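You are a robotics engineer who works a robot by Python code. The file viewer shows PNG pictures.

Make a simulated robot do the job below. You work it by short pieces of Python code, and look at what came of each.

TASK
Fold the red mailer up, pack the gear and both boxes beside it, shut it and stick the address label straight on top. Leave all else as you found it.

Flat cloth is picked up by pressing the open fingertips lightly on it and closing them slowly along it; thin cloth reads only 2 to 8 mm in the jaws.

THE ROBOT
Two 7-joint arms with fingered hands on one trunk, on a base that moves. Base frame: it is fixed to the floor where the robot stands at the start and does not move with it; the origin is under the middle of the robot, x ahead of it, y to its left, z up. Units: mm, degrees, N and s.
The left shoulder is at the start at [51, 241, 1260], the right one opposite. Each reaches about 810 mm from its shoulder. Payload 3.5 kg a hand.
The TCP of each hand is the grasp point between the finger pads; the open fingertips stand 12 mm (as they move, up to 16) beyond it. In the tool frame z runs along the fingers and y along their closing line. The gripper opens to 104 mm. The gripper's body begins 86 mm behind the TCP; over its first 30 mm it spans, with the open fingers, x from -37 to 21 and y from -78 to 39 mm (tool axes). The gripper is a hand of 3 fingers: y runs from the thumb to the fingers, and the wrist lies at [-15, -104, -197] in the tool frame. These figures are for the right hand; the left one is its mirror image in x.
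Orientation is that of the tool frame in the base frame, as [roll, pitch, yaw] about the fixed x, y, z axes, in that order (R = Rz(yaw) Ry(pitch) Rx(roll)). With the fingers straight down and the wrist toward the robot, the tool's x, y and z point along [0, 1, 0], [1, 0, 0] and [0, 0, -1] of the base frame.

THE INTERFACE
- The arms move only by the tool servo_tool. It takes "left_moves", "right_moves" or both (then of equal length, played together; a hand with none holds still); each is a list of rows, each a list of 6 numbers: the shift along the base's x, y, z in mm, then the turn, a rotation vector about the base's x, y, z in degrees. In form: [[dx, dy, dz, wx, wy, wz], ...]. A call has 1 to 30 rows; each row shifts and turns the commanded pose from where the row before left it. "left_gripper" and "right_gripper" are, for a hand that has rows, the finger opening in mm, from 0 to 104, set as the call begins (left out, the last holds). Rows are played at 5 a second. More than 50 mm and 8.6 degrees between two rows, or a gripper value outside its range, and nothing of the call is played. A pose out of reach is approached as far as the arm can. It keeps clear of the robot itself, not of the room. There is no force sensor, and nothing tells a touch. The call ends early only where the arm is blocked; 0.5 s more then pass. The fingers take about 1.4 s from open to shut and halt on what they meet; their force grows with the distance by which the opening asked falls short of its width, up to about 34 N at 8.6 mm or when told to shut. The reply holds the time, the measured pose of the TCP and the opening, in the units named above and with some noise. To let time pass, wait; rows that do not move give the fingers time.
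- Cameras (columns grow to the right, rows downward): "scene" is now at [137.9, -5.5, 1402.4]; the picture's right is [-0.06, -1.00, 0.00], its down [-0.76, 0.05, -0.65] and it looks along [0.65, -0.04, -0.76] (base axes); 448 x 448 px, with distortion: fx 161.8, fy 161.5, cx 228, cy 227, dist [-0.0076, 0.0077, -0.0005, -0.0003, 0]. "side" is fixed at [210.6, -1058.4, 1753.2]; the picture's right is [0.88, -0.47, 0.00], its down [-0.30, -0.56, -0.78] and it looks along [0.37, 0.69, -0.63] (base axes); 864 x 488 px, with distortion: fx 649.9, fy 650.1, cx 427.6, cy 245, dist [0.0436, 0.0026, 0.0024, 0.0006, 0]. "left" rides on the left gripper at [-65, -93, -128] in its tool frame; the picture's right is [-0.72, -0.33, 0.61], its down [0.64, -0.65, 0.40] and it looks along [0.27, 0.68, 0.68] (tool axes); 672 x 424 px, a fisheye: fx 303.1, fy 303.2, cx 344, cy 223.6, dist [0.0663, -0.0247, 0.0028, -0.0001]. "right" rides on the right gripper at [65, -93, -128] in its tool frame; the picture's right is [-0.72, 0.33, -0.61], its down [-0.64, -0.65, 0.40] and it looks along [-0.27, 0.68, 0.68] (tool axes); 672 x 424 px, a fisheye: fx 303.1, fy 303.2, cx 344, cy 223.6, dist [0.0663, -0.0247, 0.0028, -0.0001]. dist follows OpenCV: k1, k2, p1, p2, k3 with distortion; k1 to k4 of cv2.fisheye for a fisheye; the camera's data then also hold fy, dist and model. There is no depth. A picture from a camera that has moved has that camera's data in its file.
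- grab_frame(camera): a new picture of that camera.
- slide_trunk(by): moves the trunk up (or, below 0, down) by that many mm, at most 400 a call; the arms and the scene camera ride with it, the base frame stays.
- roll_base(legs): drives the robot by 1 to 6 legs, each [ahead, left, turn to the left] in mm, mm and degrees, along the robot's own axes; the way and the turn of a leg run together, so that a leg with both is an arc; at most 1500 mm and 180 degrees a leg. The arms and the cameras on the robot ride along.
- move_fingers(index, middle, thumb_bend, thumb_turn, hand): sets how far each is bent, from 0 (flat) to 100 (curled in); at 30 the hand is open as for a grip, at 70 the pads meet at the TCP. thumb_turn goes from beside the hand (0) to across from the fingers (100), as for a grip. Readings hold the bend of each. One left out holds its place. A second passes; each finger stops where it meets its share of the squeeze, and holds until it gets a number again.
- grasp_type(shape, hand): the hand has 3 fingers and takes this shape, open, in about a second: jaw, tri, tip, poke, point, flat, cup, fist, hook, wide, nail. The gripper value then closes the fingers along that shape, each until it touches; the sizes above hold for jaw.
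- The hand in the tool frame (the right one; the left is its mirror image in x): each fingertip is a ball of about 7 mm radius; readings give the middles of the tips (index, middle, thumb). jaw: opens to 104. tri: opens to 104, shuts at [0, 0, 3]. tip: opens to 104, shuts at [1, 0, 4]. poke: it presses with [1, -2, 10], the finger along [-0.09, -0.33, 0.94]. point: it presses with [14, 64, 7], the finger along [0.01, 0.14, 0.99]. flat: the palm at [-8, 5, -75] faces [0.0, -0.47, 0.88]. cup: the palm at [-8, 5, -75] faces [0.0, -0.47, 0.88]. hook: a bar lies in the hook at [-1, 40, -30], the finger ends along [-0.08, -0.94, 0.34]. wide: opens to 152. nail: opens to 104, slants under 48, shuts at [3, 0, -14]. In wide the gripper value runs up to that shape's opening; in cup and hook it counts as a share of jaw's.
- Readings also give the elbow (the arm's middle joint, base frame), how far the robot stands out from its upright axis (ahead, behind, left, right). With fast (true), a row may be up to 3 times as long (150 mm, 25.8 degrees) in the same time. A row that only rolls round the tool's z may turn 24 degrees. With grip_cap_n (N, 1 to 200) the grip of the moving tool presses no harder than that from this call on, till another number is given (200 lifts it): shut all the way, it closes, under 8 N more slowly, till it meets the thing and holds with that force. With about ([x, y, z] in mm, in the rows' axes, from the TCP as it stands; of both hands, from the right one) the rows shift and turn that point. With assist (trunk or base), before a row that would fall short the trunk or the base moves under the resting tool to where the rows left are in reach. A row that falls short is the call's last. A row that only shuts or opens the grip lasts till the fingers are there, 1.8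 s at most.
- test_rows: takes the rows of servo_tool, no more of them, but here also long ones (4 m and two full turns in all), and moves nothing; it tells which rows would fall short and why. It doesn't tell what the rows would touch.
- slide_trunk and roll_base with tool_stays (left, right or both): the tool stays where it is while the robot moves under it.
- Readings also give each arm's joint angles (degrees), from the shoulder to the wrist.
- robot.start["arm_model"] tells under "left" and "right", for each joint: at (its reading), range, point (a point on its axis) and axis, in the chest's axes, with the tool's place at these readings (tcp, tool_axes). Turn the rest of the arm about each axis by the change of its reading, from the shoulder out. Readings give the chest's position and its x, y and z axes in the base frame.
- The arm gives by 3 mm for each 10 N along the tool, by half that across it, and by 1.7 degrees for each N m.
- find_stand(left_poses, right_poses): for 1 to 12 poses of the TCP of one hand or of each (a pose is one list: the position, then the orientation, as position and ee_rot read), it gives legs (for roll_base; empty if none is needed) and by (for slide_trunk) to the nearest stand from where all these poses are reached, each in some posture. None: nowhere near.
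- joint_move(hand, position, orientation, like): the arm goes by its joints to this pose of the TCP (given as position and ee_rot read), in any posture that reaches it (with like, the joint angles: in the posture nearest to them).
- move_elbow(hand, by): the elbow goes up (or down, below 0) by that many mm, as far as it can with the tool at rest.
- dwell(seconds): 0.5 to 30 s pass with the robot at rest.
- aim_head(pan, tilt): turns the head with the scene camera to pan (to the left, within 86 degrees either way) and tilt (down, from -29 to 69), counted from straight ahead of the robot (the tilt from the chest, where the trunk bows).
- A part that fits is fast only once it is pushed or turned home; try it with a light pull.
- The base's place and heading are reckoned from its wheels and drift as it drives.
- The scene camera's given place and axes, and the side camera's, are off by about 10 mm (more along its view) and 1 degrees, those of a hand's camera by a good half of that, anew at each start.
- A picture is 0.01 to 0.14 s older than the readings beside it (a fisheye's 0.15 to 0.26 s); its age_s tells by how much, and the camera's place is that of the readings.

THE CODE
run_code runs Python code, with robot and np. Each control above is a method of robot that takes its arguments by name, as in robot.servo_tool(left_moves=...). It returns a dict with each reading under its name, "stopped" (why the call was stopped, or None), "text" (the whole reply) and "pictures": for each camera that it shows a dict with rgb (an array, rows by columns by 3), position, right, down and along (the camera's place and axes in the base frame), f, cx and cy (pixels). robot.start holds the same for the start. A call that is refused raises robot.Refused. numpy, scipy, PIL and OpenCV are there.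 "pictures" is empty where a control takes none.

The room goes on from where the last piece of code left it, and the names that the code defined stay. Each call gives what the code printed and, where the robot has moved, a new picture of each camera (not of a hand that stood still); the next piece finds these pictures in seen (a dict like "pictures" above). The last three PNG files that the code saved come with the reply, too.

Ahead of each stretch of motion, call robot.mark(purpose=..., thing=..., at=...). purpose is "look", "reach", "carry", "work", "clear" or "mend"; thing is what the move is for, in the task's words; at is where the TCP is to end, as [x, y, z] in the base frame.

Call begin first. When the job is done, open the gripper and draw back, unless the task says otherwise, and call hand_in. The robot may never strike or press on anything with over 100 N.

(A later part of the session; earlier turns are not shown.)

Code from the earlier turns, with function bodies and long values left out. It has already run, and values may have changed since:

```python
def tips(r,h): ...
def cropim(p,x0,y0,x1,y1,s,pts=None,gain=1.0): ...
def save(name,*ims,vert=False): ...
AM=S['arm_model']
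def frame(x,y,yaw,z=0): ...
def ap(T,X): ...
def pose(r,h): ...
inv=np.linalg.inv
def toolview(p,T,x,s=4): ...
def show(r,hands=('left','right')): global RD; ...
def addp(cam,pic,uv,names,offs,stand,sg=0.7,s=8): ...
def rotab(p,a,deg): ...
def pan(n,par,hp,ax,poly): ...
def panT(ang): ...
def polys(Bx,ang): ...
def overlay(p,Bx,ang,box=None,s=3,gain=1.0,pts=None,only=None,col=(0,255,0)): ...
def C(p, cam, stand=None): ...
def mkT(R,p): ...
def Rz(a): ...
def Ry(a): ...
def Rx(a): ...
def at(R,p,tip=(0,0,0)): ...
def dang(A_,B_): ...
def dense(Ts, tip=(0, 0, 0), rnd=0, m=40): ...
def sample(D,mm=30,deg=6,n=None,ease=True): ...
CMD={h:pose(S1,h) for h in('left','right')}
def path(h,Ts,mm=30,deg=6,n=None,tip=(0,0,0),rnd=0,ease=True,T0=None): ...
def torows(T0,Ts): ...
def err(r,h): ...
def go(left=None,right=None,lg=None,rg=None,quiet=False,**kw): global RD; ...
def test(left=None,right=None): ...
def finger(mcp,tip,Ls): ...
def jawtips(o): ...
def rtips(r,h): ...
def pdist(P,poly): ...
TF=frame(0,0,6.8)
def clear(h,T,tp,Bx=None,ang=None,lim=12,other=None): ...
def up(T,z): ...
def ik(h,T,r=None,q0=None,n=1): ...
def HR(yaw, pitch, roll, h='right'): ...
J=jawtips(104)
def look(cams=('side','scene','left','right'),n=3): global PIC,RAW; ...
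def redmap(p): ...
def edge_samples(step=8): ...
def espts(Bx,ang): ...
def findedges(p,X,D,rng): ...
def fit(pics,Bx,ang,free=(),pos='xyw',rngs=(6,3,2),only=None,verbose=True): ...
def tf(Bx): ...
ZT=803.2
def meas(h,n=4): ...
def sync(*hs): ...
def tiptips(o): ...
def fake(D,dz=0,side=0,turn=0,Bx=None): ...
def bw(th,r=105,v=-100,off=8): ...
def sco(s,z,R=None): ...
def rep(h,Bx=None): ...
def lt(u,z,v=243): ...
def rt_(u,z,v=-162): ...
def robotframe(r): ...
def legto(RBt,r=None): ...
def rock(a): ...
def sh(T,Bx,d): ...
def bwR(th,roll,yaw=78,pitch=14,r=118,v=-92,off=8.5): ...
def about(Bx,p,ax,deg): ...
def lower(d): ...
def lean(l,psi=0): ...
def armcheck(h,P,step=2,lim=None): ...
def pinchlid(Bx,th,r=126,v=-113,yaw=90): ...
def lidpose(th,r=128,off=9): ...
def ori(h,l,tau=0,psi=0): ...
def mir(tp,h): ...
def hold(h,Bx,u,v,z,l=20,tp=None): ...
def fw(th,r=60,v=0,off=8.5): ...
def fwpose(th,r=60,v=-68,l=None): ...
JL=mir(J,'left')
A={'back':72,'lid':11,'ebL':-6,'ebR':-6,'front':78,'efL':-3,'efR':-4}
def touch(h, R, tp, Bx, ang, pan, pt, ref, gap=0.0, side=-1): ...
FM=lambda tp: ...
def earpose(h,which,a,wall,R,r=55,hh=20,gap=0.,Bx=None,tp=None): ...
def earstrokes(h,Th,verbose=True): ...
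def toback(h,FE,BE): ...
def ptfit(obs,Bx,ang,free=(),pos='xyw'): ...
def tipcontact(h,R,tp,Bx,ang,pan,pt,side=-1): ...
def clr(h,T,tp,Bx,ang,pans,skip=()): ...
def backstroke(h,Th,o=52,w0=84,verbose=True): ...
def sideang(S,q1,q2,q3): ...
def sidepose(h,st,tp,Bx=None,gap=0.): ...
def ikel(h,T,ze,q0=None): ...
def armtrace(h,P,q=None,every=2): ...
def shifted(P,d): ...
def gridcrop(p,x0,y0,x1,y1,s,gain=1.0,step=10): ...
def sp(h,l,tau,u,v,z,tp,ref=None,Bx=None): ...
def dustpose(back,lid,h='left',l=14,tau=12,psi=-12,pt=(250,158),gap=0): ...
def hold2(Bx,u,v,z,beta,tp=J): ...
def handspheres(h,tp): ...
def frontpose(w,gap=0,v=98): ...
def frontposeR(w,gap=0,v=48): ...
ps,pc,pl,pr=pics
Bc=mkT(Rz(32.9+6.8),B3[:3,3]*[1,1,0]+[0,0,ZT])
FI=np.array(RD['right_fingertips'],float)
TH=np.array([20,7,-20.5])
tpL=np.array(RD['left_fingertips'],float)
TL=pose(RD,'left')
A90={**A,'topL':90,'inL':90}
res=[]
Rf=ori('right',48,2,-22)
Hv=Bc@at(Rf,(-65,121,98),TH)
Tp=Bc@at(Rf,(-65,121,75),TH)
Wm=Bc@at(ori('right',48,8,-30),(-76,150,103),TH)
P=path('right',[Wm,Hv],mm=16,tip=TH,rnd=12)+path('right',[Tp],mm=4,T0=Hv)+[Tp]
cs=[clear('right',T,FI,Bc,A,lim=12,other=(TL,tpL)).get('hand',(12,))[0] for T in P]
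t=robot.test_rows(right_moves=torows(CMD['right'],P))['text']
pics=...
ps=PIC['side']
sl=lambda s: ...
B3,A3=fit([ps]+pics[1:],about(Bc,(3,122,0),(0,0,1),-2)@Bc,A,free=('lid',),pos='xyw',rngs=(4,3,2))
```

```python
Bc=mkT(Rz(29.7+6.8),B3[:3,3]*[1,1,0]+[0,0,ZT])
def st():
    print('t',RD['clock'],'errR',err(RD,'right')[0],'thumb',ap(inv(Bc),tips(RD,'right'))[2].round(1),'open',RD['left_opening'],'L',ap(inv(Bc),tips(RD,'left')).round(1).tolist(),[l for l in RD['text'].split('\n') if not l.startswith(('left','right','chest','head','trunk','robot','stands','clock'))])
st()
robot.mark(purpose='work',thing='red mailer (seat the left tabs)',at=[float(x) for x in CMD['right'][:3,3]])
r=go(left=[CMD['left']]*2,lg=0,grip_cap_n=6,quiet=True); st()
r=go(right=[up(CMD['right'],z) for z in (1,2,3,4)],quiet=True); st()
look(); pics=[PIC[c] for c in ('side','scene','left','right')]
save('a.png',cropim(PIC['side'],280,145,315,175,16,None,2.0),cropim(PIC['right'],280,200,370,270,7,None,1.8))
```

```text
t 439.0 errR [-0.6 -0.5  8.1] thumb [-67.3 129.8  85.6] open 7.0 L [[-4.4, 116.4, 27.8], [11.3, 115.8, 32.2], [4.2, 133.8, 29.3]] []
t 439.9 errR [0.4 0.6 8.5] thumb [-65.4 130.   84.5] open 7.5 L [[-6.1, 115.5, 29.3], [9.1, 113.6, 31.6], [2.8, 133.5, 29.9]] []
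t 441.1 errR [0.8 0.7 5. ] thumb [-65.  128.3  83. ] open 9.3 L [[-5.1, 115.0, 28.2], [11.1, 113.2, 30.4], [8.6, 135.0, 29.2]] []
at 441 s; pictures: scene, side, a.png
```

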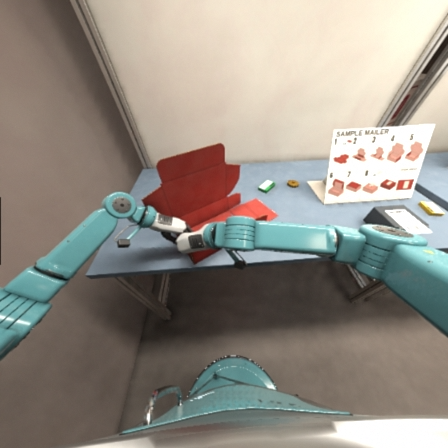

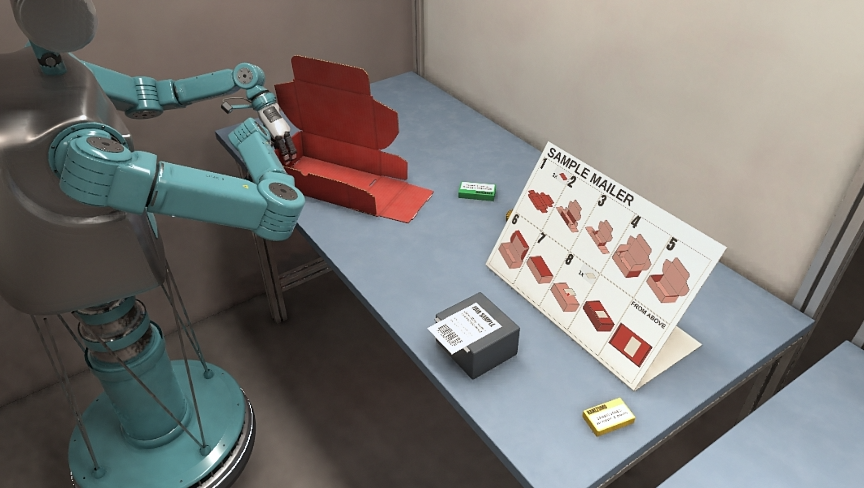

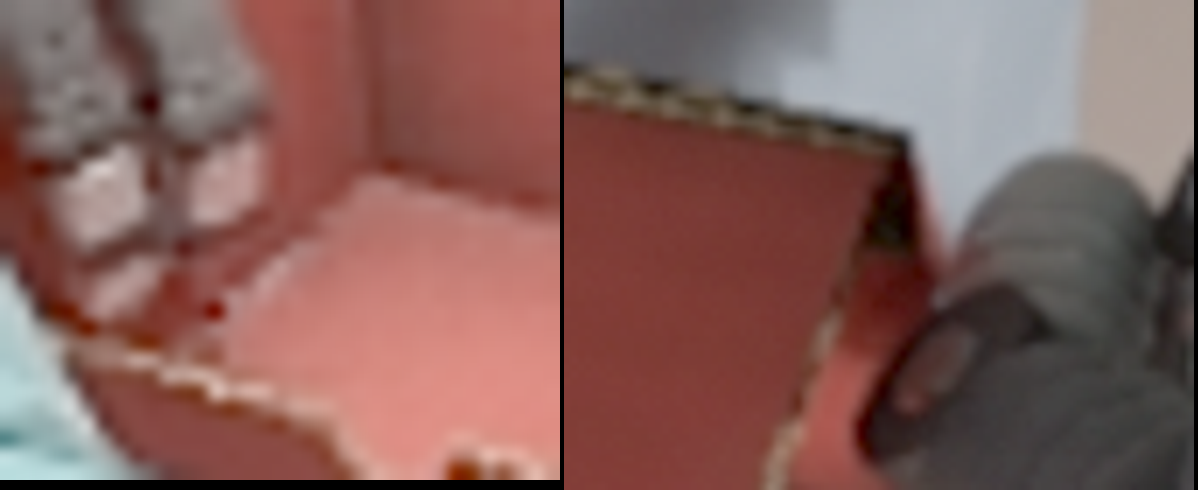

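```python
r=go(right=[up(CMD['right'],z) for z in (-2,-4,-6,-6,-6)],quiet=True); st()
look(n=5); pics=[PIC[c] for c in ('side','scene','left','right')]
save('a.png',cropim(PIC['side'],280,145,315,175,16,None,2.0),cropim(PIC['right'],280,200,370,270,7,None,1.8))
B3,A3=fit(pics,Bc,A,free=('lid',),pos='xyw',rngs=(3,2)); print(tf(B3))
save('b.png',overlay(PIC['right'],B3,{**A3,'topL':90,'inL':90},box=(280,200,370,270),s=7,gain=1.8,only=('topL','outL','front')),overlay(PIC['right'],B3,{**A3,'topL':66,'inL':114},box=(280,200,370,270),s=7,gain=1.8,only=('topL','outL','front')))
save('c.png',gridcrop(PIC['left'],200,290,290,390,7,gain=1.6))
```

```text
t 442.2 errR [-1.4  1.1  9. ] thumb [-66.7 129.5  83.1] open 9.4 L [[-5.3, 115.2, 27.9], [10.9, 113.3, 30.2], [8.5, 135.1, 28.9]] []
fit {'x': np.float64(-1.6), 'y': np.float64(-0.5), 'w': np.float64(0.0), 'lid': np.float64(-0.3)} sd [0.2 0.2 0.1 0.2] n [234, 225, 101, 50] med 0.52 {'back': 85, 'lid': np.float64(7.0), 'ebL': 90, 'ebR': -6, 'front': 88, 'efL': 90, 'efR': -4, 'outL': 90, 'topL': 66, 'inL': 114}
(array([667.3, 250.3, 803.2]), array([ 0.  ,  0.  , 29.71]))
at 442 s; pictures: scene, side, a.png, b.png, c.png
```

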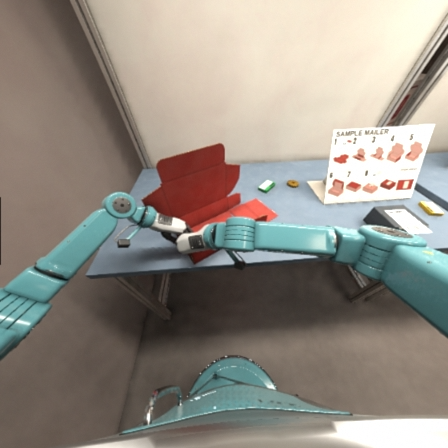

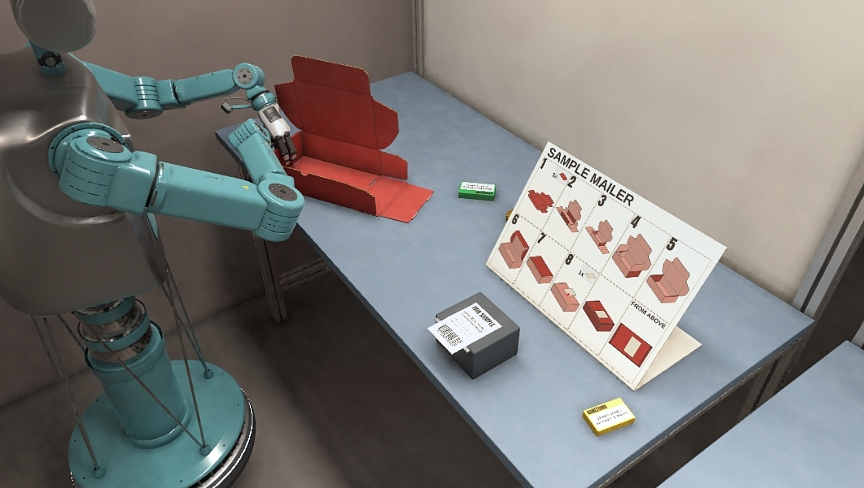

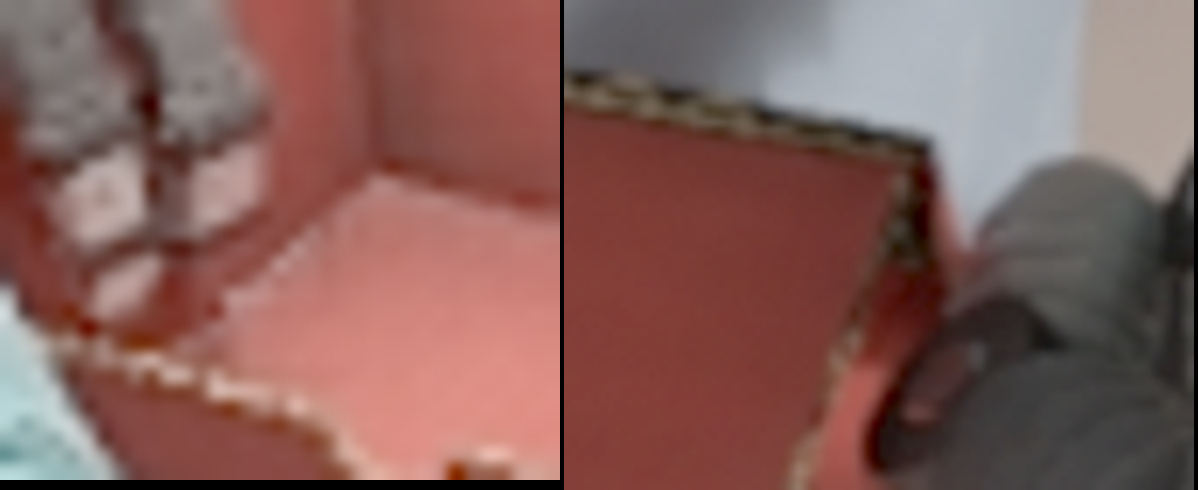

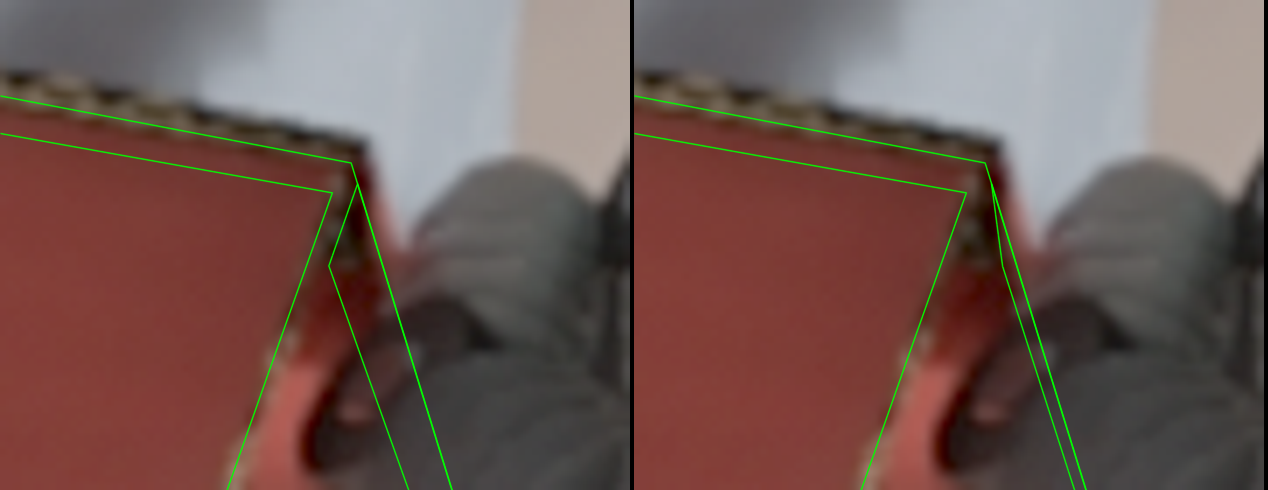

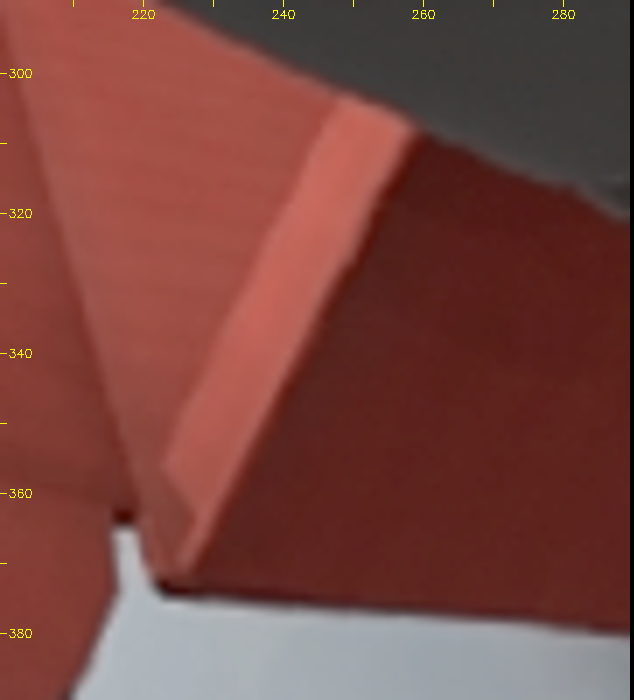

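```python
Bc=mkT(Rz(29.7+6.8),B3[:3,3]*[1,1,0]+[0,0,ZT]); A.update(topL=90,inL=90)
pv=(3,123,0); Bt=about(Bc,pv,(0,0,1),-45)@Bc; print(tf(Bt))
_B=Bc; Bc=Bt
Th=hold('left',Bc,25,-12,0.5); print(ap(inv(Bc)@Th,JL).round(1),clear('left',Th,JL,Bc,A,lim=15))
import io,contextlib
FE,_=earstrokes('right',Th,verbose=False)
for a,T in zip((0,20,40,60,80,100,115,130),FE): print(a,ap(inv(Bc)@T,J).round().tolist(),clear('right',T,J,Bc,{**A,'efR':a},lim=8,other=(Th,JL)))
BE,J5R=backstroke('right',Th,52,85,verbose=False)
for a,T in zip((0,20,40,60,80,100,115,134),BE): print(a,ap(inv(Bc)@T,J5R).round().tolist(),clear('right',T,J5R,Bc,{**A,'efR':75,'ebR':a},lim=8,other=(Th,JL)))
armtrace('right',FE+BE,every=2); armtrace('left',[Th])
Bc=_B
```

```text
(array([573.6, 240.8, 803.2]), array([  0. ,   0. , -15.3]))
[[ 25.  -12.    0.5]
 [ 41.2 -13.    5.7]
 [ 31.3 105.5   0.8]] {'table': (-5, 'thumb3'), 'floor': (-7, 'thumb3'), 'ebL': (9, 'thumb3'), 'outL': (12, 'thumb3'), 'inL': (5, 'thumb3')}
0 [[-106.0, -181.0, 20.0], [-91.0, -180.0, 29.0], [-99.0, -298.0, 21.0]] {'efR': (4, 'middle3')}
20 [[-84.0, -183.0, 24.0], [-69.0, -181.0, 33.0], [-76.0, -300.0, 23.0]] {'efR': (3, 'middle3')}
40 [[-62.0, -176.0, 26.0], [-47.0, -175.0, 34.0], [-53.0, -293.0, 23.0]] {'efR': (1, 'middle3')}
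60 [[-46.0, -162.0, 29.0], [-31.0, -161.0, 36.0], [-37.0, -280.0, 24.0]] {'efR': (1, 'middle3')}
80 [[-37.0, -145.0, 33.0], [-21.0, -144.0, 39.0], [-27.0, -262.0, 25.0]] {'efR': (1, 'middle2')}
100 [[-35.0, -123.0, 36.0], [-20.0, -122.0, 42.0], [-25.0, -240.0, 27.0]] {'efR': (-2, 'middle2')}
115 [[-39.0, -109.0, 38.0], [-23.0, -108.0, 43.0], [-28.0, -226.0, 27.0]] {'efR': (-3, 'index3')}
130 [[-45.0, -97.0, 38.0], [-29.0, -96.0, 44.0], [-34.0, -214.0, 26.0]] {'front': (7, 'index1'), 'efR': (-6, 'index2')}
0 [[88.0, -179.0, 22.0], [102.0, -186.0, 15.0], [64.0, -241.0, 21.0]] {'ebR': (0, 'index3')}
20 [[67.0, -181.0, 23.0], [81.0, -186.0, 17.0], [46.0, -244.0, 20.0]] {'ebR': (-1, 'index3')}
40 [[47.0, -176.0, 24.0], [62.0, -181.0, 19.0], [29.0, -240.0, 18.0]] {'ebR': (-2, 'index2')}
60 [[31.0, -167.0, 27.0], [48.0, -170.0, 24.0], [21.0, -232.0, 17.0]] {'ebR': (-1, 'index1')}
80 [[19.0, -148.0, 31.0], [36.0, -150.0, 31.0], [17.0, -213.0, 17.0]] {'ebR': (0, 'index2')}
100 [[15.0, -130.0, 36.0], [32.0, -130.0, 37.0], [20.0, -194.0, 20.0]] {'ebR': (0, 'middle2')}
115 [[17.0, -115.0, 38.0], [34.0, -115.0, 41.0], [26.0, -180.0, 23.0]] {'ebR': (-1, 'middle2')}
134 [[26.0, -96.0, 39.0], [43.0, -96.0, 42.0], [35.0, -161.0, 24.0]] {'ebR': (-4, 'middle2')}
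0 elb [ 198. -301. 1067.] wr [298. -52. 989.] q [ 33.  73. -73. 144.   3. -39.   7.] 10.0
2 elb [ 219. -300. 1076.] wr [ 349.  -63. 1004.] q [ 45.  72. -74. 138.  24. -35.  -3.] 0.0
4 elb [ 254. -285. 1065.] wr [ 394.  -49. 1011.] q [ 53.  65. -75. 131.  39. -36. -10.] 0.0
6 elb [ 281. -267. 1051.] wr [ 414.  -23. 1014.] q [ 56.  59. -75. 128.  44. -39.  -9.] 0.0
8 elb [ 329. -222. 1031.] wr [ 587. -117. 1006.] q [ 58.  45. -57.  82.  96. -60. -24.] 0.0
10 elb [ 299. -244. 1029.] wr [ 542. -108. 1004.] q [ 53.  51. -56.  95.  94. -54. -26.] 0.0
12 elb [ 283. -250. 1023.] wr [504. -81. 999.] q [ 48.  53. -56. 105.  88. -44. -37.] 0.0
14 elb [ 295. -236. 1014.] wr [ 505.  -51. 1001.] q [ 49.  49. -57. 106.  83. -42. -44.] 0.0
15 elb [ 307. -223. 1008.] wr [ 513.  -34. 1001.] q [ 50.  46. -58. 105.  79. -42. -42.] 0.0
0 elb [367. 560. 970.] wr [593. 397. 996.] q [ 50.  24. -46.  84.  74. -68. -76.] 0.0
at 442 s; pictures: none, as the robot has not moved
```

```python
TLb0=mkT(ori('left',6,5),(2,123,30))
Bn=CMD['left']@inv(TLb0); print(tf(Bn))
def TFB(f,l,w): 
    B=TF@frame(f,l,w); B[2,3]=ZT; return B
Bt=TFB(590,250,-16); BtH=about(Bt,pv,(0,0,1),-3)@Bt
TLt=BtH@TLb0; TLt[2,3]=CMD['left'][2,3]+1
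n=16
PL=[CMD['left']]*2+path('left',[TLt],n=n)
_B=Bc; Bc=Bt
FE0,_,_=earpose('right','front',0,88,ori('right',24,2,0),r=58,hh=24)
Bc=_B
Hov=sh(FE0,Bt,(-26,-6,22))
print(ap(inv(Bt)@Hov,J).round(1))
T1=up(CMD['right'],26); Wm=at(Bt[:3,:3]@ori('right',34,2,8),ap(Bt,np.array([[-125,-20,118.]]))[0],TH)
PR=[up(CMD['right'],12),up(CMD['right'],22)]+path('right',[Wm,Hov],n=n,tip=TH,rnd=40,T0=up(CMD['right'],22))
for i,(a,b) in enumerate(zip(PL,PR)):
    B=a@inv(TLb0); B=mkT(Rz(tf(B)[1][2]+6.8),B[:3,3]*[1,1,0]+[0,0,ZT]); o=[]
    for off in ((-8,8,25) if i<5 else (-8,8)):
        Bo=about(B,pv,(0,0,1),off)@B; o.append(clear('right',b,FI,Bo,A,lim=10,other=(a,tpL)))
    print(i,tf(B)[1][2],ap(inv(B)@b,TH[None]).round().tolist(),o)
armtrace('right',PR,every=4); armcheck('left',PL)
print(np.abs(np.array(torows(CMD['right'],PR))).max(0).round(1))
print(robot.test_rows(left_moves=torows(CMD['left'],PL))['text'][:30],robot.test_rows(right_moves=torows(CMD['right'],PR))['text'][:200])
```

```text
(array([618.8, 240.8, 802.7]), array([0.  , 0.  , 4.54]))
[[-128.8 -187.    44.3]
 [-113.  -186.    50.6]
 [-122.1 -304.5   43.9]]
0 4.54 [[-64.0, 84.0, 85.0]] [{'hand': (0, 'middle1/palm')}, {'front': (8, 'thumb3'), 'topL': (10, 'thumb3'), 'inL': (10, 'thumb3'), 'hand': (0, 'middle1/palm')}, {'front': (7, 'thumb3'), 'efL': (6, 'thumb3'), 'outL': (3, 'thumb3'), 'topL': (3, 'thumb3'), 'inL': (5, 'thumb3'), 'hand': (0, 'middle1/palm')}]
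1 4.54 [[-64.0, 84.0, 95.0]] [{'hand': (2, 'middle1/palm')}, {'hand': (2, 'middle1/palm')}, {'hand': (2, 'middle1/palm')}]
2 3.6 [[-74.0, 77.0, 98.0]] [{}, {}, {}]
3 2.04 [[-90.0, 65.0, 102.0]] [{}, {}, {}]
4 0.48 [[-106.0, 52.0, 107.0]] [{}, {}, {}]
5 -1.07 [[-122.0, 37.0, 111.0]] [{}, {}]
6 -2.63 [[-135.0, 19.0, 113.0]] [{}, {}]
7 -4.19 [[-145.0, -3.0, 112.0]] [{}, {}]
8 -5.75 [[-151.0, -28.0, 108.0]] [{}, {}]
9 -7.31 [[-154.0, -53.0, 102.0]] [{}, {}]
10 -8.87 [[-155.0, -79.0, 96.0]] [{}, {}]
11 -10.43 [[-155.0, -104.0, 91.0]] [{}, {}]
12 -11.99 [[-154.0, -130.0, 85.0]] [{}, {}]
13 -13.54 [[-151.0, -156.0, 79.0]] [{}, {}]
14 -15.1 [[-147.0, -182.0, 73.0]] [{}, {}]
15 -16.66 [[-142.0, -208.0, 68.0]] [{}, {}]
16 -18.22 [[-135.0, -234.0, 62.0]] [{}, {}]
17 -19.0 [[-131.0, -247.0, 59.0]] [{}, {}]
0 elb [ 406.  -88. 1022.] wr [ 468.  185. 1030.] q [ 69.  17. -83. 104.  30. -43. -24.] 0.0
4 elb [ 397. -103. 1014.] wr [ 422.  171. 1062.] q [ 66.  20. -79. 118.  27. -60. -10.] 0.0
8 elb [ 370. -145. 1002.] wr [ 369.  125. 1076.] q [ 61.  29. -76. 134.  26. -74.   2.] 0.0
12 elb [ 301. -224. 1003.] wr [ 345.   47. 1056.] q [ 50.  46. -70. 144.  26. -67.   0.] 2.8
16 elb [134.  91. 887.] wr [ 337.  -41. 1028.] q [  -1.  -23.   15.  144.   26. -113.  -94.] 20.0
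17 elb [135.  90. 886.] wr [ 332.  -52. 1024.] q [  -0.  -23.   19.  144.   28. -114.  -95.] 20.0
left elbow l 570.0 609.0 elbow z min 983.0 f there 349.0 wrist l 484.0 487.0 z min 1021.0 ik err 0.0 q [ 60.  26. -42.  65.  88. -88. -87.]
[15.5 21.1 12.   0.4  2.7  3.7]
every row is in reach
left fin right hand would fall short: row 13, 14, 15, 16, 17, 18 (row 13: joint 4 at its end (1 is at the shoulder); short by 5.0 mm and 0.0 degrees; the last pose is in reach with the trunk moved by 50.0 mm;
at 442 s; pictures: scene, side
```

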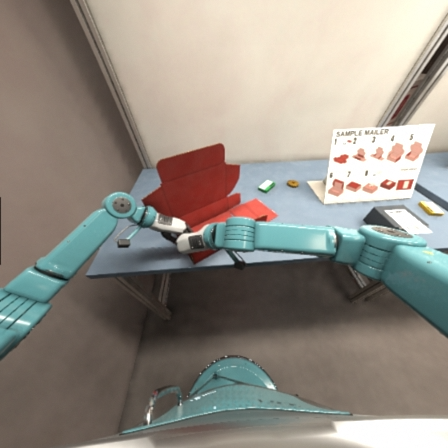

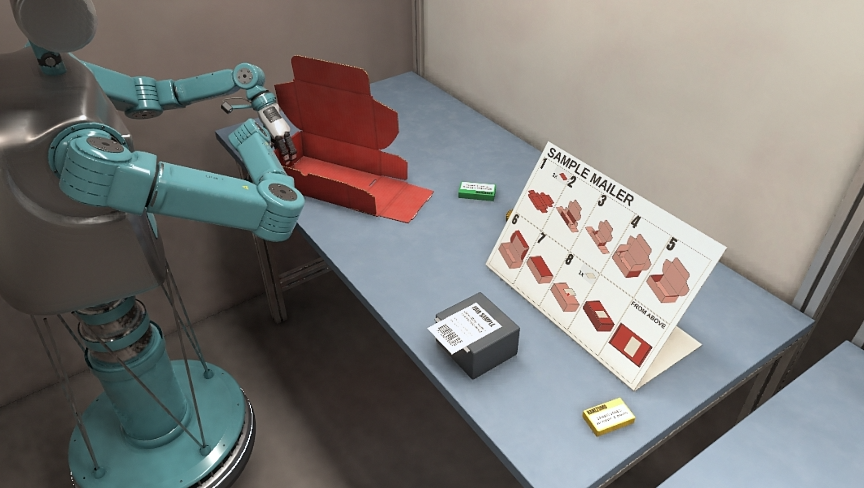

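```python
def frontstroke(Bx,w=88):
    out=[]
    for a,l,tau,psi,hh in zip((0,20,40,60,80,100,115,133),(17,18,19,20,20,20,20,20),(2,3,4,5,6,7,8,8),(14,12,8,4,1,0,0,0),(24,24,25,26,26,26,26,26)):
        T,nm,d=earpose('right','front',a,w-(a>90)*2,ori('right',l,tau,psi),r=np.interp(a,[0,130],[58,56]),hh=hh,Bx=Bx); out.append(T)
    return out
FE=frontstroke(Bt); Th=hold('left',Bt,25,-16,0.5)
for a,T in zip((0,20,40,60,80,100,115,133),FE): print(a,ap(inv(Bt)@T,J).round().tolist(),clear('right',T,J,Bt,{**A,'efR':a},lim=8,other=(Th,JL)))
Hov=sh(FE[0],Bt,(-16,-8,14)); print(ap(inv(Bt)@Hov,J).round(1),ap(inv(Bt)@Hov,TH[None]).round())
Wm=Bt@at(ori('right',26,2,14),(-62,-40,112),TH); W2=Bt@at(ori('right',14,2,14),(-80,-190,108),TH)
n=18
PL=[CMD['left']]*2+path('left',[TLt],n=n)
T22=up(CMD['right'],24)
PR=[up(CMD['right'],13),T22]+path('right',[Wm,W2,Hov],n=n,tip=TH,rnd=25,T0=T22)
for i,(a,b) in enumerate(zip(PL,PR)):
    B=a@inv(TLb0); B=mkT(Rz(tf(B)[1][2]+6.8),B[:3,3]*[1,1,0]+[0,0,ZT]); o=[]
    for off in ((-8,8,25) if i<5 else (-8,8)):
        Bo=about(B,pv,(0,0,1),off)@B; o.append(clear('right',b,FI,Bo,A,lim=10,other=(a,tpL)))
    print(i,tf(B)[1][2],ap(inv(B)@b,TH[None]).round().tolist(),o)
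armtrace('right',PR+FE,every=3)
print(np.abs(np.array(torows(CMD['right'],PR))).max(0).round(1))
print(robot.test_rows(right_moves=torows(CMD['right'],PR))['text'][:200])
```

```text
0 [[-103.0, -183.0, 23.0], [-87.0, -178.0, 28.0], [-68.0, -295.0, 22.0]] {'efR': (0, 'middle3')}
20 [[-82.0, -184.0, 24.0], [-66.0, -180.0, 28.0], [-51.0, -298.0, 21.0]] {'efR': (0, 'middle3')}
40 [[-62.0, -178.0, 25.0], [-46.0, -174.0, 30.0], [-37.0, -293.0, 21.0]] {'efR': (0, 'middle3')}
60 [[-44.0, -163.0, 27.0], [-28.0, -161.0, 32.0], [-27.0, -280.0, 20.0]] {'efR': (0, 'middle2')}
80 [[-33.0, -145.0, 27.0], [-17.0, -144.0, 32.0], [-22.0, -262.0, 19.0]] {'efR': (0, 'middle2')}
100 [[-31.0, -123.0, 29.0], [-15.0, -122.0, 35.0], [-21.0, -240.0, 19.0]] {'efR': (-1, 'middle2')}
115 [[-33.0, -109.0, 29.0], [-17.0, -108.0, 34.0], [-22.0, -226.0, 17.0]] {'efR': (-1, 'index3')}
133 [[-38.0, -95.0, 29.0], [-22.0, -94.0, 34.0], [-27.0, -211.0, 16.0]] {'efR': (-1, 'index2')}
[[-118.5 -191.    37.3]
 [-102.8 -186.    41.6]
 [ -83.7 -303.4   36.1]] [[-125. -247.   54.]]
0 4.54 [[-64.0, 84.0, 86.0]] [{'hand': (0, 'middle1/palm')}, {'front': (9, 'thumb3'), 'hand': (0, 'middle1/palm')}, {'front': (7, 'thumb3'), 'efL': (7, 'thumb3'), 'outL': (4, 'thumb3'), 'topL': (4, 'thumb3'), 'inL': (6, 'thumb3'), 'hand': (0, 'middle1/palm')}]
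1 4.54 [[-64.0, 84.0, 97.0]] [{'hand': (3, 'middle1/palm')}, {'hand': (3, 'middle1/palm')}, {'hand': (3, 'middle1/palm')}]
2 3.71 [[-67.0, 74.0, 98.0]] [{'hand': (8, 'middle1/palm')}, {'hand': (8, 'middle1/palm')}, {'hand': (8, 'middle1/palm')}]
3 2.33 [[-72.0, 58.0, 101.0]] [{}, {}, {}]
4 0.96 [[-77.0, 41.0, 103.0]] [{}, {}, {}]
5 -0.42 [[-80.0, 23.0, 106.0]] [{}, {}]
6 -1.79 [[-83.0, 6.0, 108.0]] [{}, {}]
7 -3.17 [[-86.0, -15.0, 111.0]] [{}, {}]
8 -4.55 [[-90.0, -37.0, 111.0]] [{}, {}]
9 -5.92 [[-93.0, -59.0, 111.0]] [{}, {}]
10 -7.3 [[-95.0, -82.0, 110.0]] [{}, {}]
11 -8.68 [[-96.0, -105.0, 110.0]] [{}, {}]
12 -10.05 [[-96.0, -128.0, 109.0]] [{}, {}]
13 -11.43 [[-94.0, -151.0, 109.0]] [{}, {}]
14 -12.81 [[-93.0, -174.0, 106.0]] [{}, {}]
15 -14.18 [[-95.0, -194.0, 99.0]] [{}, {}]
16 -15.56 [[-99.0, -211.0, 86.0]] [{}, {}]
17 -16.94 [[-102.0, -227.0, 74.0]] [{}, {}]
18 -18.31 [[-105.0, -244.0, 61.0]] [{}, {}]
19 -19.0 [[-106.0, -253.0, 54.0]] [{}, {}]
0 elb [ 406.  -88. 1022.] wr [ 468.  185. 1031.] q [ 69.  17. -83. 104.  31. -43. -24.] 0.0
3 elb [ 407. -106. 1034.] wr [ 467.  166. 1055.] q [ 71.  21. -81. 109.  37. -48. -21.] 0.0
6 elb [ 400. -139. 1046.] wr [ 469.  130. 1077.] q [ 72.  27. -78. 114.  47. -54. -16.] 0.0
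9 elb [ 378. -187. 1058.] wr [ 466.   78. 1087.] q [ 72.  37. -76. 120.  57. -55. -16.] 0.0
12 elb [ 340. -235. 1073.] wr [ 456.   19. 1088.] q [ 71.  49. -75. 125.  68. -53. -22.] 0.0
15 elb [ 294. -274. 1087.] wr [ 437.  -34. 1078.] q [ 68.  61. -75. 129.  76. -49. -30.] 0.0
18 elb [ 245. -298. 1094.] wr [ 389.  -64. 1040.] q [ 60.  71. -78. 135.  68. -40. -33.] 0.0
21 elb [ 250. -294. 1086.] wr [ 409.  -75. 1016.] q [ 59.  69. -79. 128.  70. -35. -38.] 0.0
24 elb [ 273. -273. 1057.] wr [ 430.  -46. 1009.] q [ 56.  61. -74. 124.  54. -37. -18.] 0.0
27 elb [ 299. -244. 1029.] wr [ 4.360e+02 -1.000e+00  1.005e+03] q [ 54.  52. -73. 122.  46. -41. -11.] 0.0
[12.6 20.4 13.   0.7  3.6  2.1]
every row is in reach
right fingertips at the last pose, as now bent (base frame): [[399.0, 81.0, 897.0], [413.0, 80.0, 900.0], [394.0, 105.0, 857.0]]
at 442 s; pictures: scene, side
```

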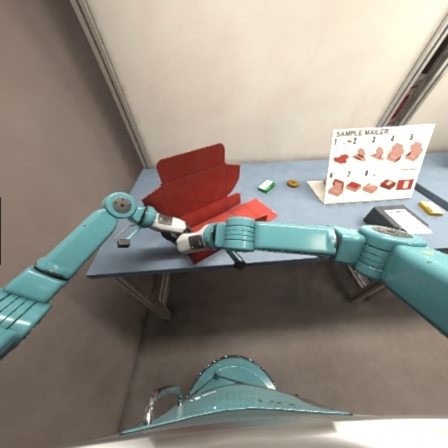

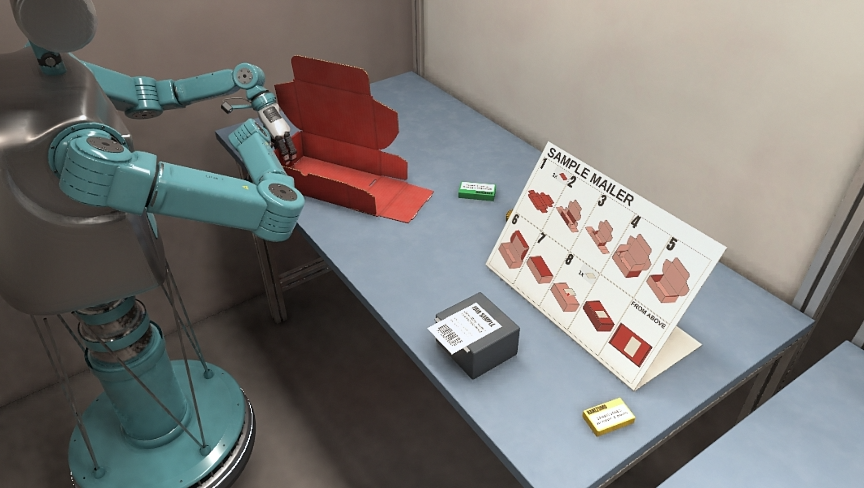

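```python
Hov=at(FE[0][:3,:3],ap(Bt,np.array([[-108,-238,114.]]))[0],TH)
n=16
PL=[CMD['left']]*2+path('left',[TLt],n=n)
PR=[up(CMD['right'],13),T22]+path('right',[Wm,Hov],n=n,tip=TH,rnd=40,T0=T22)
t=robot.test_rows(right_moves=torows(CMD['right'],PR))['text']; print(t[:100]); print(np.abs(np.array(torows(CMD['right'],PR))).max(0).round(1))
if t.startswith('every'):
    robot.mark(purpose='carry',thing='red mailer (turn it so the right panel overhangs)',at=[float(x) for x in TLt[:3,3]])
    r=go(left=PL,right=PR,lg=8,grip_cap_n=30); print(r['left_fingertips'])
    robot.mark(purpose='reach',thing='red mailer (right front ear)',at=[float(x) for x in Hov[:3,3]])
    r=robot.grasp_type(shape='jaw',hand='right'); show(r); print(r['left_fingertips'],r['right_fingertips'])
    look(); pics=[PIC[c] for c in ('side','scene','left','right')]
    B3,A3=fit(pics,Bt,A,free=('lid',),pos='xyw',rngs=(6,4,3,2)); print(tf(B3))
    save('a.png',overlay(PIC['side'],B3,A3,s=3.5),overlay(PIC['scene'],B3,A3,s=5,gain=1.4))
    save('b.png',overlay(PIC['left'],B3,A3,box=(150,0,600,400),s=2,gain=1.4))
```

```text
every row is in reach
right fingertips at the last pose, as now bent (base frame): [[417.0, 87.0, 95
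[ 8.3 20.6 13.   0.7  3.7  2.1]
t 446.4 stopped None base [48.6, 226.5, 5.5] chest [109.8, 235.6, 1171.7]
  left [577.2, 440.2, 835.6] [175.0, -5.7, -12.3] open 8.0 jaw bend [65.0, 69.0, 68.0, 100.0] q [59.9, 26.0, -41.7, 64.7, 88.3, -88.6, -87.0] elb [326.5, 611.0, 1010.0]
  right [437.5, 95.6, 900.8] [178.0, 17.1, -175.2] open 0.0 fist bend [100.0, 100.0, 86.0, 84.0] q [65.8, 72.0, -72.7, 137.2, 78.0, -45.8, -33.7] elb [282.3, -269.3, 1110.9]
  err left [-0.7  1.   1.9] [ 0.1  0.3 -0.1]
  err right [ 0.3 -0.7 -2.4] [ 0.  -0.1  0. ]
[[-6.3, 12.8, 3.9], [11.2, 9.1, 3.6], [1.1, -9.6, 2.6]]
t 447.3 stopped None base [48.6, 226.6, 5.5] chest [109.8, 235.6, 1171.7]
  left [577.3, 440.1, 835.6] [175.0, -5.7, -12.3] open 10.0 jaw bend [66.0, 68.0, 67.0, 100.0] q [59.9, 25.9, -41.7, 64.7, 88.3, -88.6, -87.0] elb [326.5, 611.0, 1010.0]
  right [437.4, 95.8, 900.9] [177.9, 17.0, -175.2] open 95.1 jaw bend [33.0, 36.0, 32.0, 96.0] q [65.9, 71.9, -72.7, 137.2, 78.0, -45.9, -33.6] elb [282.3, -269.3, 1110.9]
[[-6.3, 12.8, 3.9], [10.8, 10.6, 2.7], [1.0, -11.2, 2.5]] [[7.0, 55.3, 4.2], [-10.6, 51.3, 3.7], [2.5, -57.1, 3.6]]
fit {'x': np.float64(5.3), 'y': np.float64(-0.0), 'w': np.float64(4.1), 'lid': np.float64(1.9)} sd [0.3 0.3 0.1 0.4] n [140, 215, 67, 110] med 1.17 {'back': 85, 'lid': np.float64(9.2), 'ebL': 90, 'ebR': -6, 'front': 88, 'efL': 90, 'efR': -4, 'outL': 90, 'topL': 90, 'inL': 90}
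(array([595.1, 248.5, 803.2]), array([  0.  ,   0.  , -11.87]))
at 447 s; pictures: scene, right, left, side, a.png, b.png
```

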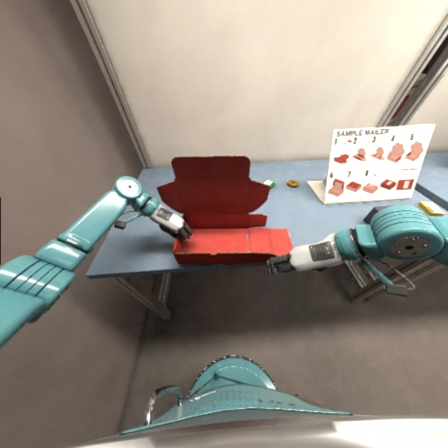

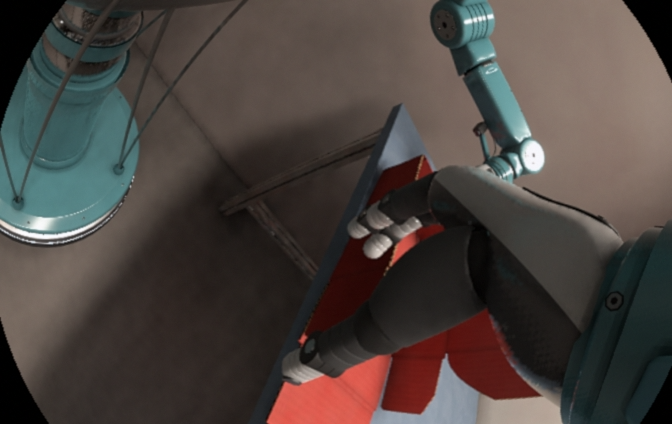

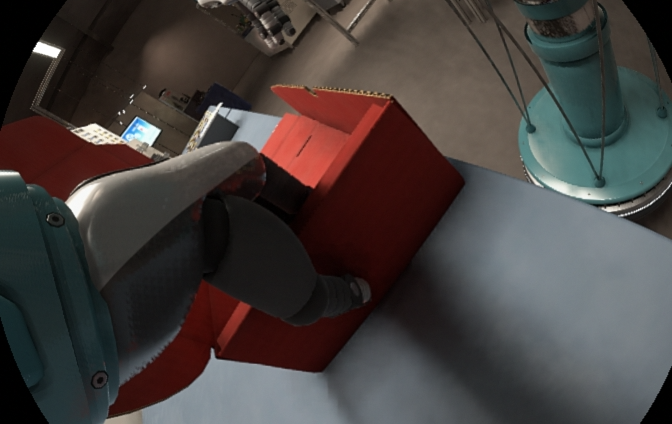

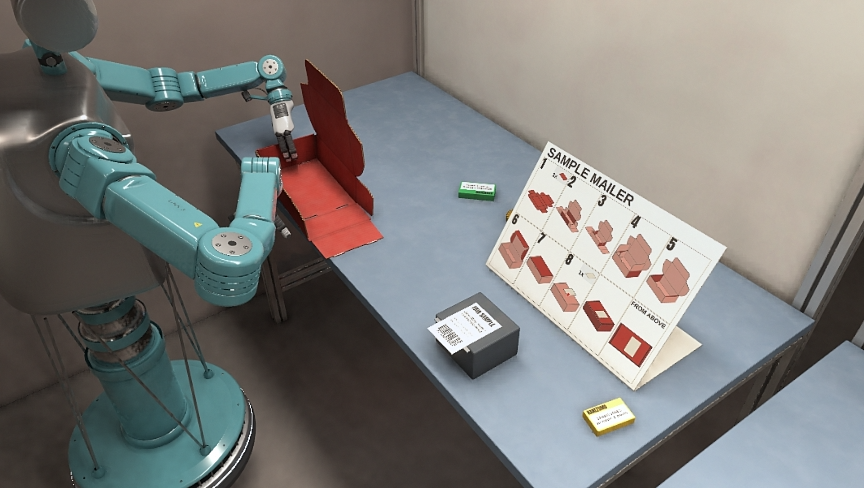

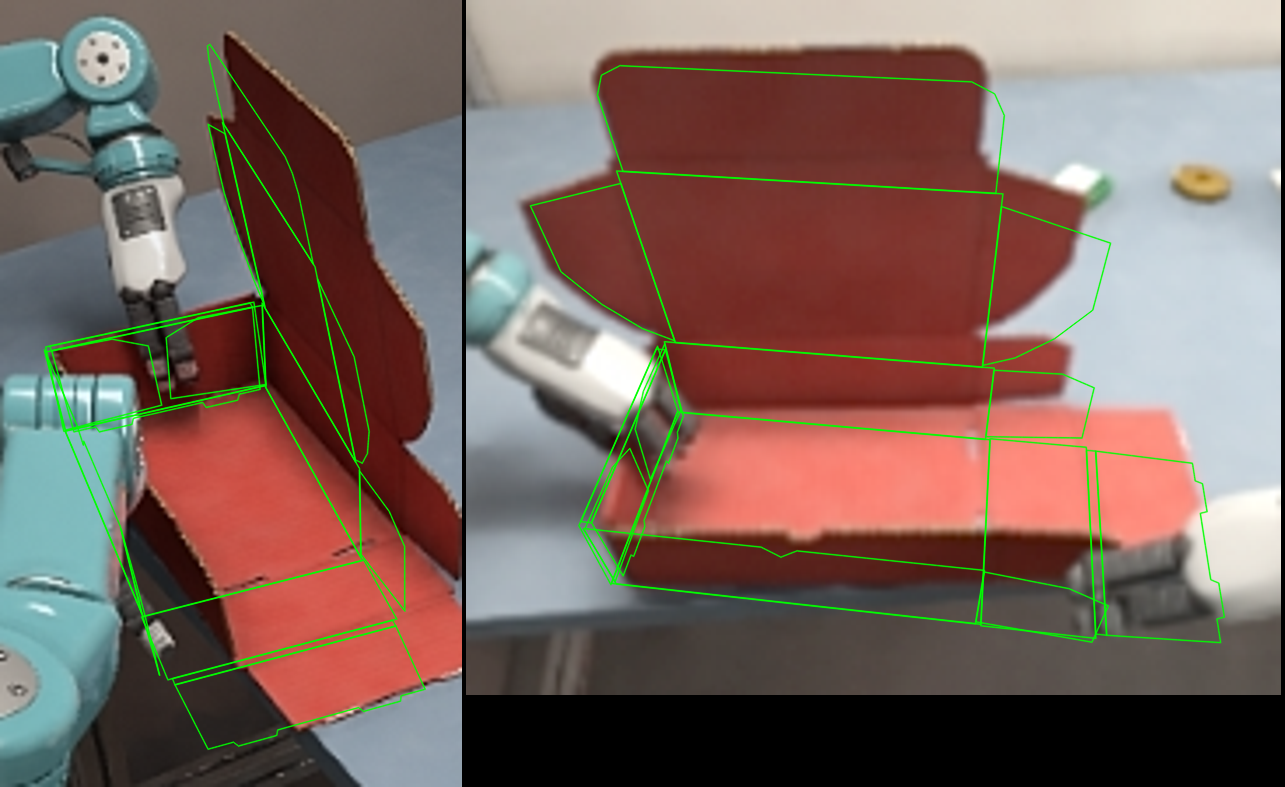

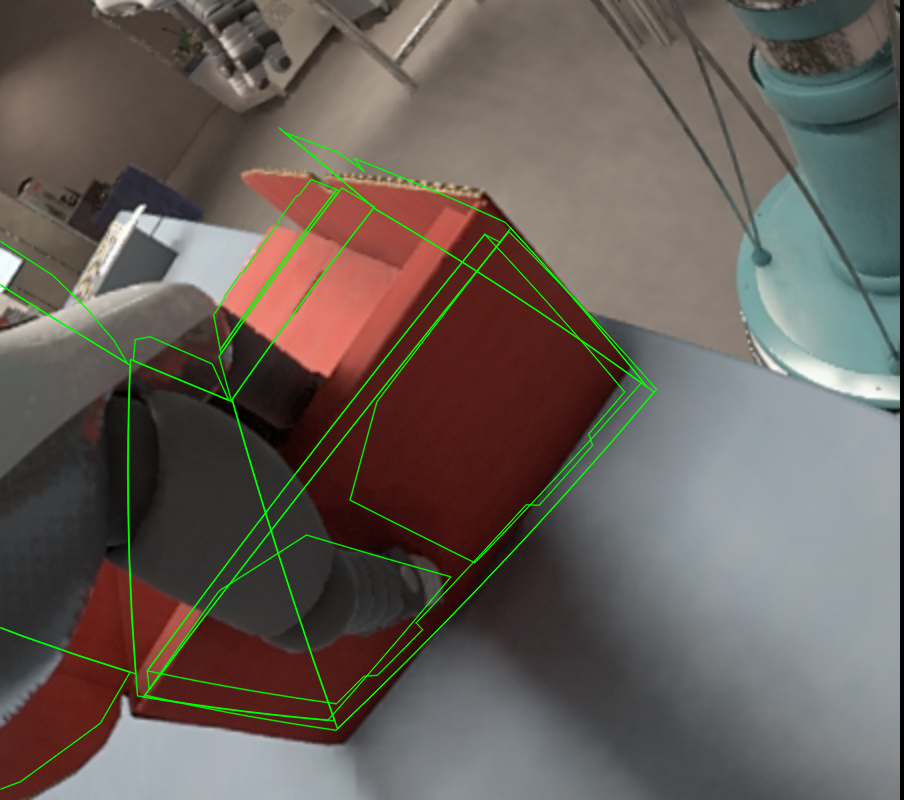

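```python
B3,A3=fit(pics,about(Bt,pv,(0,0,1),11)@Bt,A,free=('lid',),pos='xyw',rngs=(6,4,3,2)); print(tf(B3))
save('a.png',overlay(PIC['side'],B3,A3,s=3.5),overlay(PIC['scene'],B3,A3,s=5,gain=1.4))
print(AM['left']['range'])
Bc=B3.copy()
print(ap(inv(TF)@Bc,np.array([[-48,-245,0],[3,123,0.]])).round())
for d in (-8,-11):
    T=about(Bc,pv,(0,0,1),d)@CMD['left']; T[:3,3]+=TF[:3,:3]@[-6,0,0]
    print(d,ik('left',T)[0].round(),robot.test_rows(left_moves=torows(CMD['left'],[T]))['text'][:30])
```

```text
fit {'x': np.float64(-3.6), 'y': np.float64(-1.0), 'w': np.float64(0.4), 'lid': np.float64(-1.7)} sd [0.2 0.3 0.1 0.2] n [270, 319, 102, 180] med 1.04 {'back': 85, 'lid': np.float64(5.6), 'ebL': 90, 'ebR': -6, 'front': 88, 'efL': 90, 'efR': -4, 'outL': 90, 'topL': 90, 'inL': 90}
(array([609.5, 244.5, 803.2]), array([ 0.  ,  0.  , -4.56]))
[[-66.0, 170.0], [-23.0, 147.0], [-147.0, 147.0], [2.0, 144.0], [-164.0, 164.0], [-115.0, 115.0], [-172.0, 172.0]]
[[542.   4. 803.]
 [622. 367. 803.]]
-8 [ 62.  24. -43.  61.  89. -93. -94.] every row is in reach
left fin
-11 [ 63.  23. -44.  58.  89. -95. -98.] every row is in reach
left fin
at 447 s; pictures: scene, side, a.png
```

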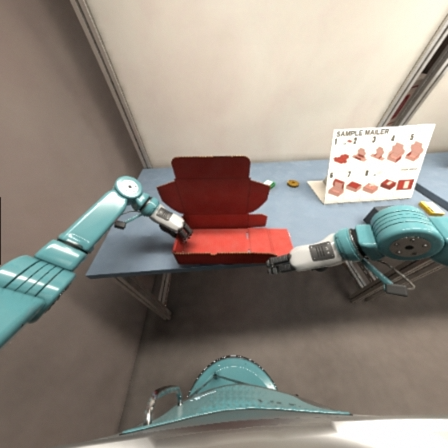

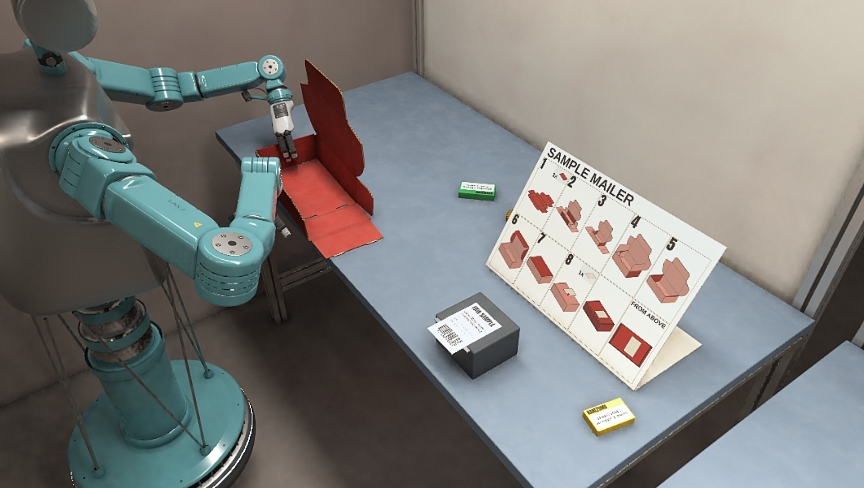

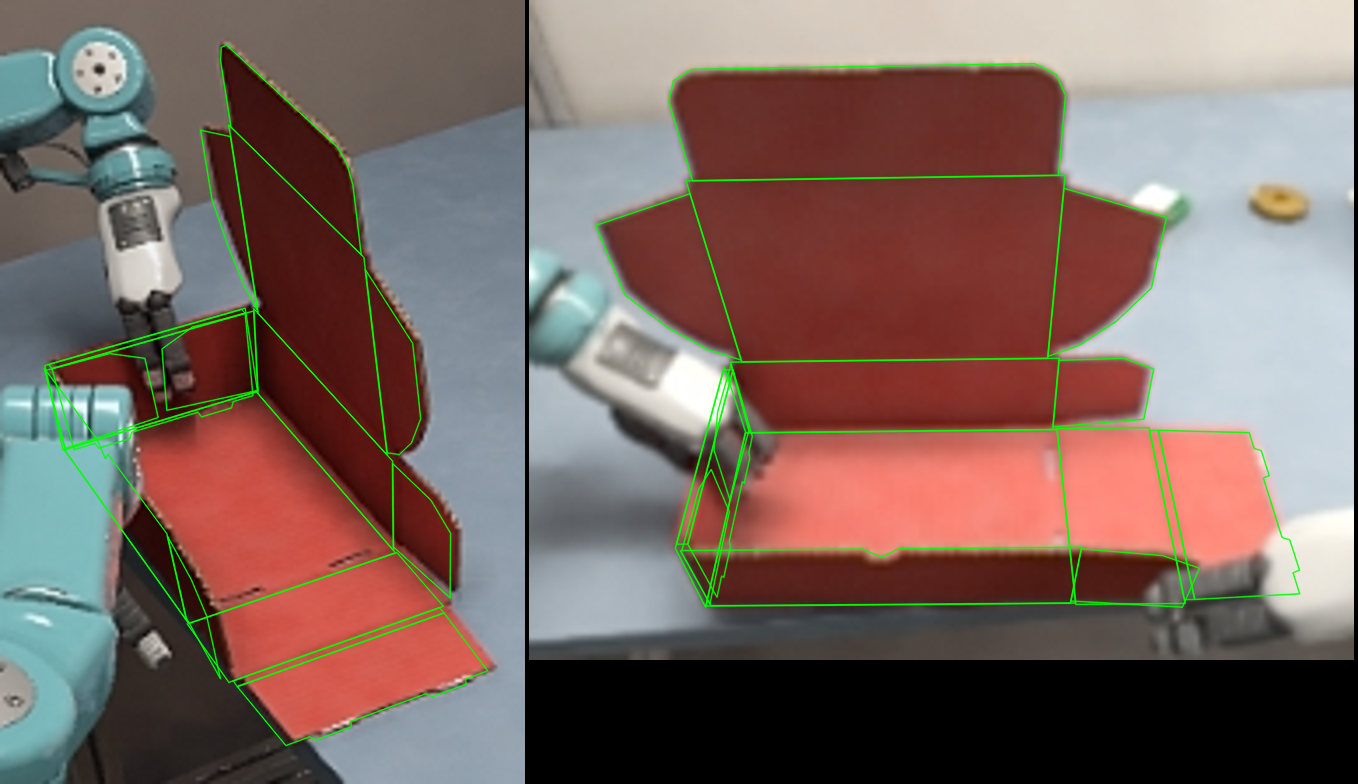

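```python
r=robot.dwell(seconds=0.8); show(r); print(r['left_fingertips'],r['right_fingertips'])
def measure(B0,free=('lid',),pos='xyw',rngs=(6,4,3,2),only=None,cams=('side','scene','left','right'),A0=None,sv=True,gain=1.4):
    global pics
    look(cams); pics=[PIC[c] for c in cams]
    B,a=fit(pics,B0,A if A0 is None else A0,free=free,pos=pos,rngs=rngs,only=only); print(tf(B))
    if sv: save('a.png',overlay(PIC['side'],B,a,s=3.2),overlay(PIC['scene'],B,a,s=4.5,gain=gain))
    return B,a
def yawscan(B0,pv,ds,ang=None,cams=('side','scene')):
    out=[]
    for d in ds:
        B=about(B0,pv,(0,0,1),d)@B0; X,D=espts(B,A if ang is None else ang); out.append(sum(len(findedges(PIC[c],X,D,2)[0]) for c in cams))
    return ds[int(np.argmax(out))],out
look(); d,o=yawscan(Bc,pv,np.arange(-24,6,1.)); print(d,o)
B3,A3=measure(about(Bc,pv,(0,0,1),d)@Bc)
```

```text
t 448.2 stopped None base [48.6, 226.5, 5.5] chest [109.8, 235.6, 1171.7]
  left [577.2, 440.1, 835.6] [175.0, -5.7, -12.3] open 8.4 jaw bend [65.0, 68.0, 68.0, 100.0] q [59.9, 26.0, -41.7, 64.7, 88.3, -88.6, -87.0] elb [326.5, 611.0, 1010.0]
  right [437.4, 95.8, 900.9] [178.0, 16.9, -175.2] open 101.1 jaw bend [31.0, 30.0, 30.0, 97.0] q [65.9, 71.9, -72.7, 137.2, 78.0, -45.9, -33.6] elb [282.3, -269.3, 1110.9]
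[[-6.3, 12.8, 3.9], [11.0, 10.1, 2.1], [-0.8, -10.3, 3.1]] [[6.2, 59.3, 3.5], [-11.9, 58.4, 3.7], [0.6, -59.8, 1.9]]
1.0 [178, 190, 210, 220, 235, 230, 220, 223, 217, 235, 247, 253, 273, 288, 297, 317, 353, 363, 371, 400, 415, 462, 490, 506, 553, 591, 589, 530, 434, 383]
fit {'x': np.float64(-2.7), 'y': np.float64(-0.6), 'w': np.float64(-1.0), 'lid': np.float64(-1.6)} sd [0.2 0.3 0.1 0.2] n [263, 320, 105, 181] med 0.96 {'back': 85, 'lid': np.float64(5.7), 'ebL': 90, 'ebR': -6, 'front': 88, 'efL': 90, 'efR': -4, 'outL': 90, 'topL': 90, 'inL': 90}
(array([608.9, 243.8, 803.2]), array([ 0.  ,  0.  , -4.58]))
at 448 s; pictures: scene, side, a.png
```

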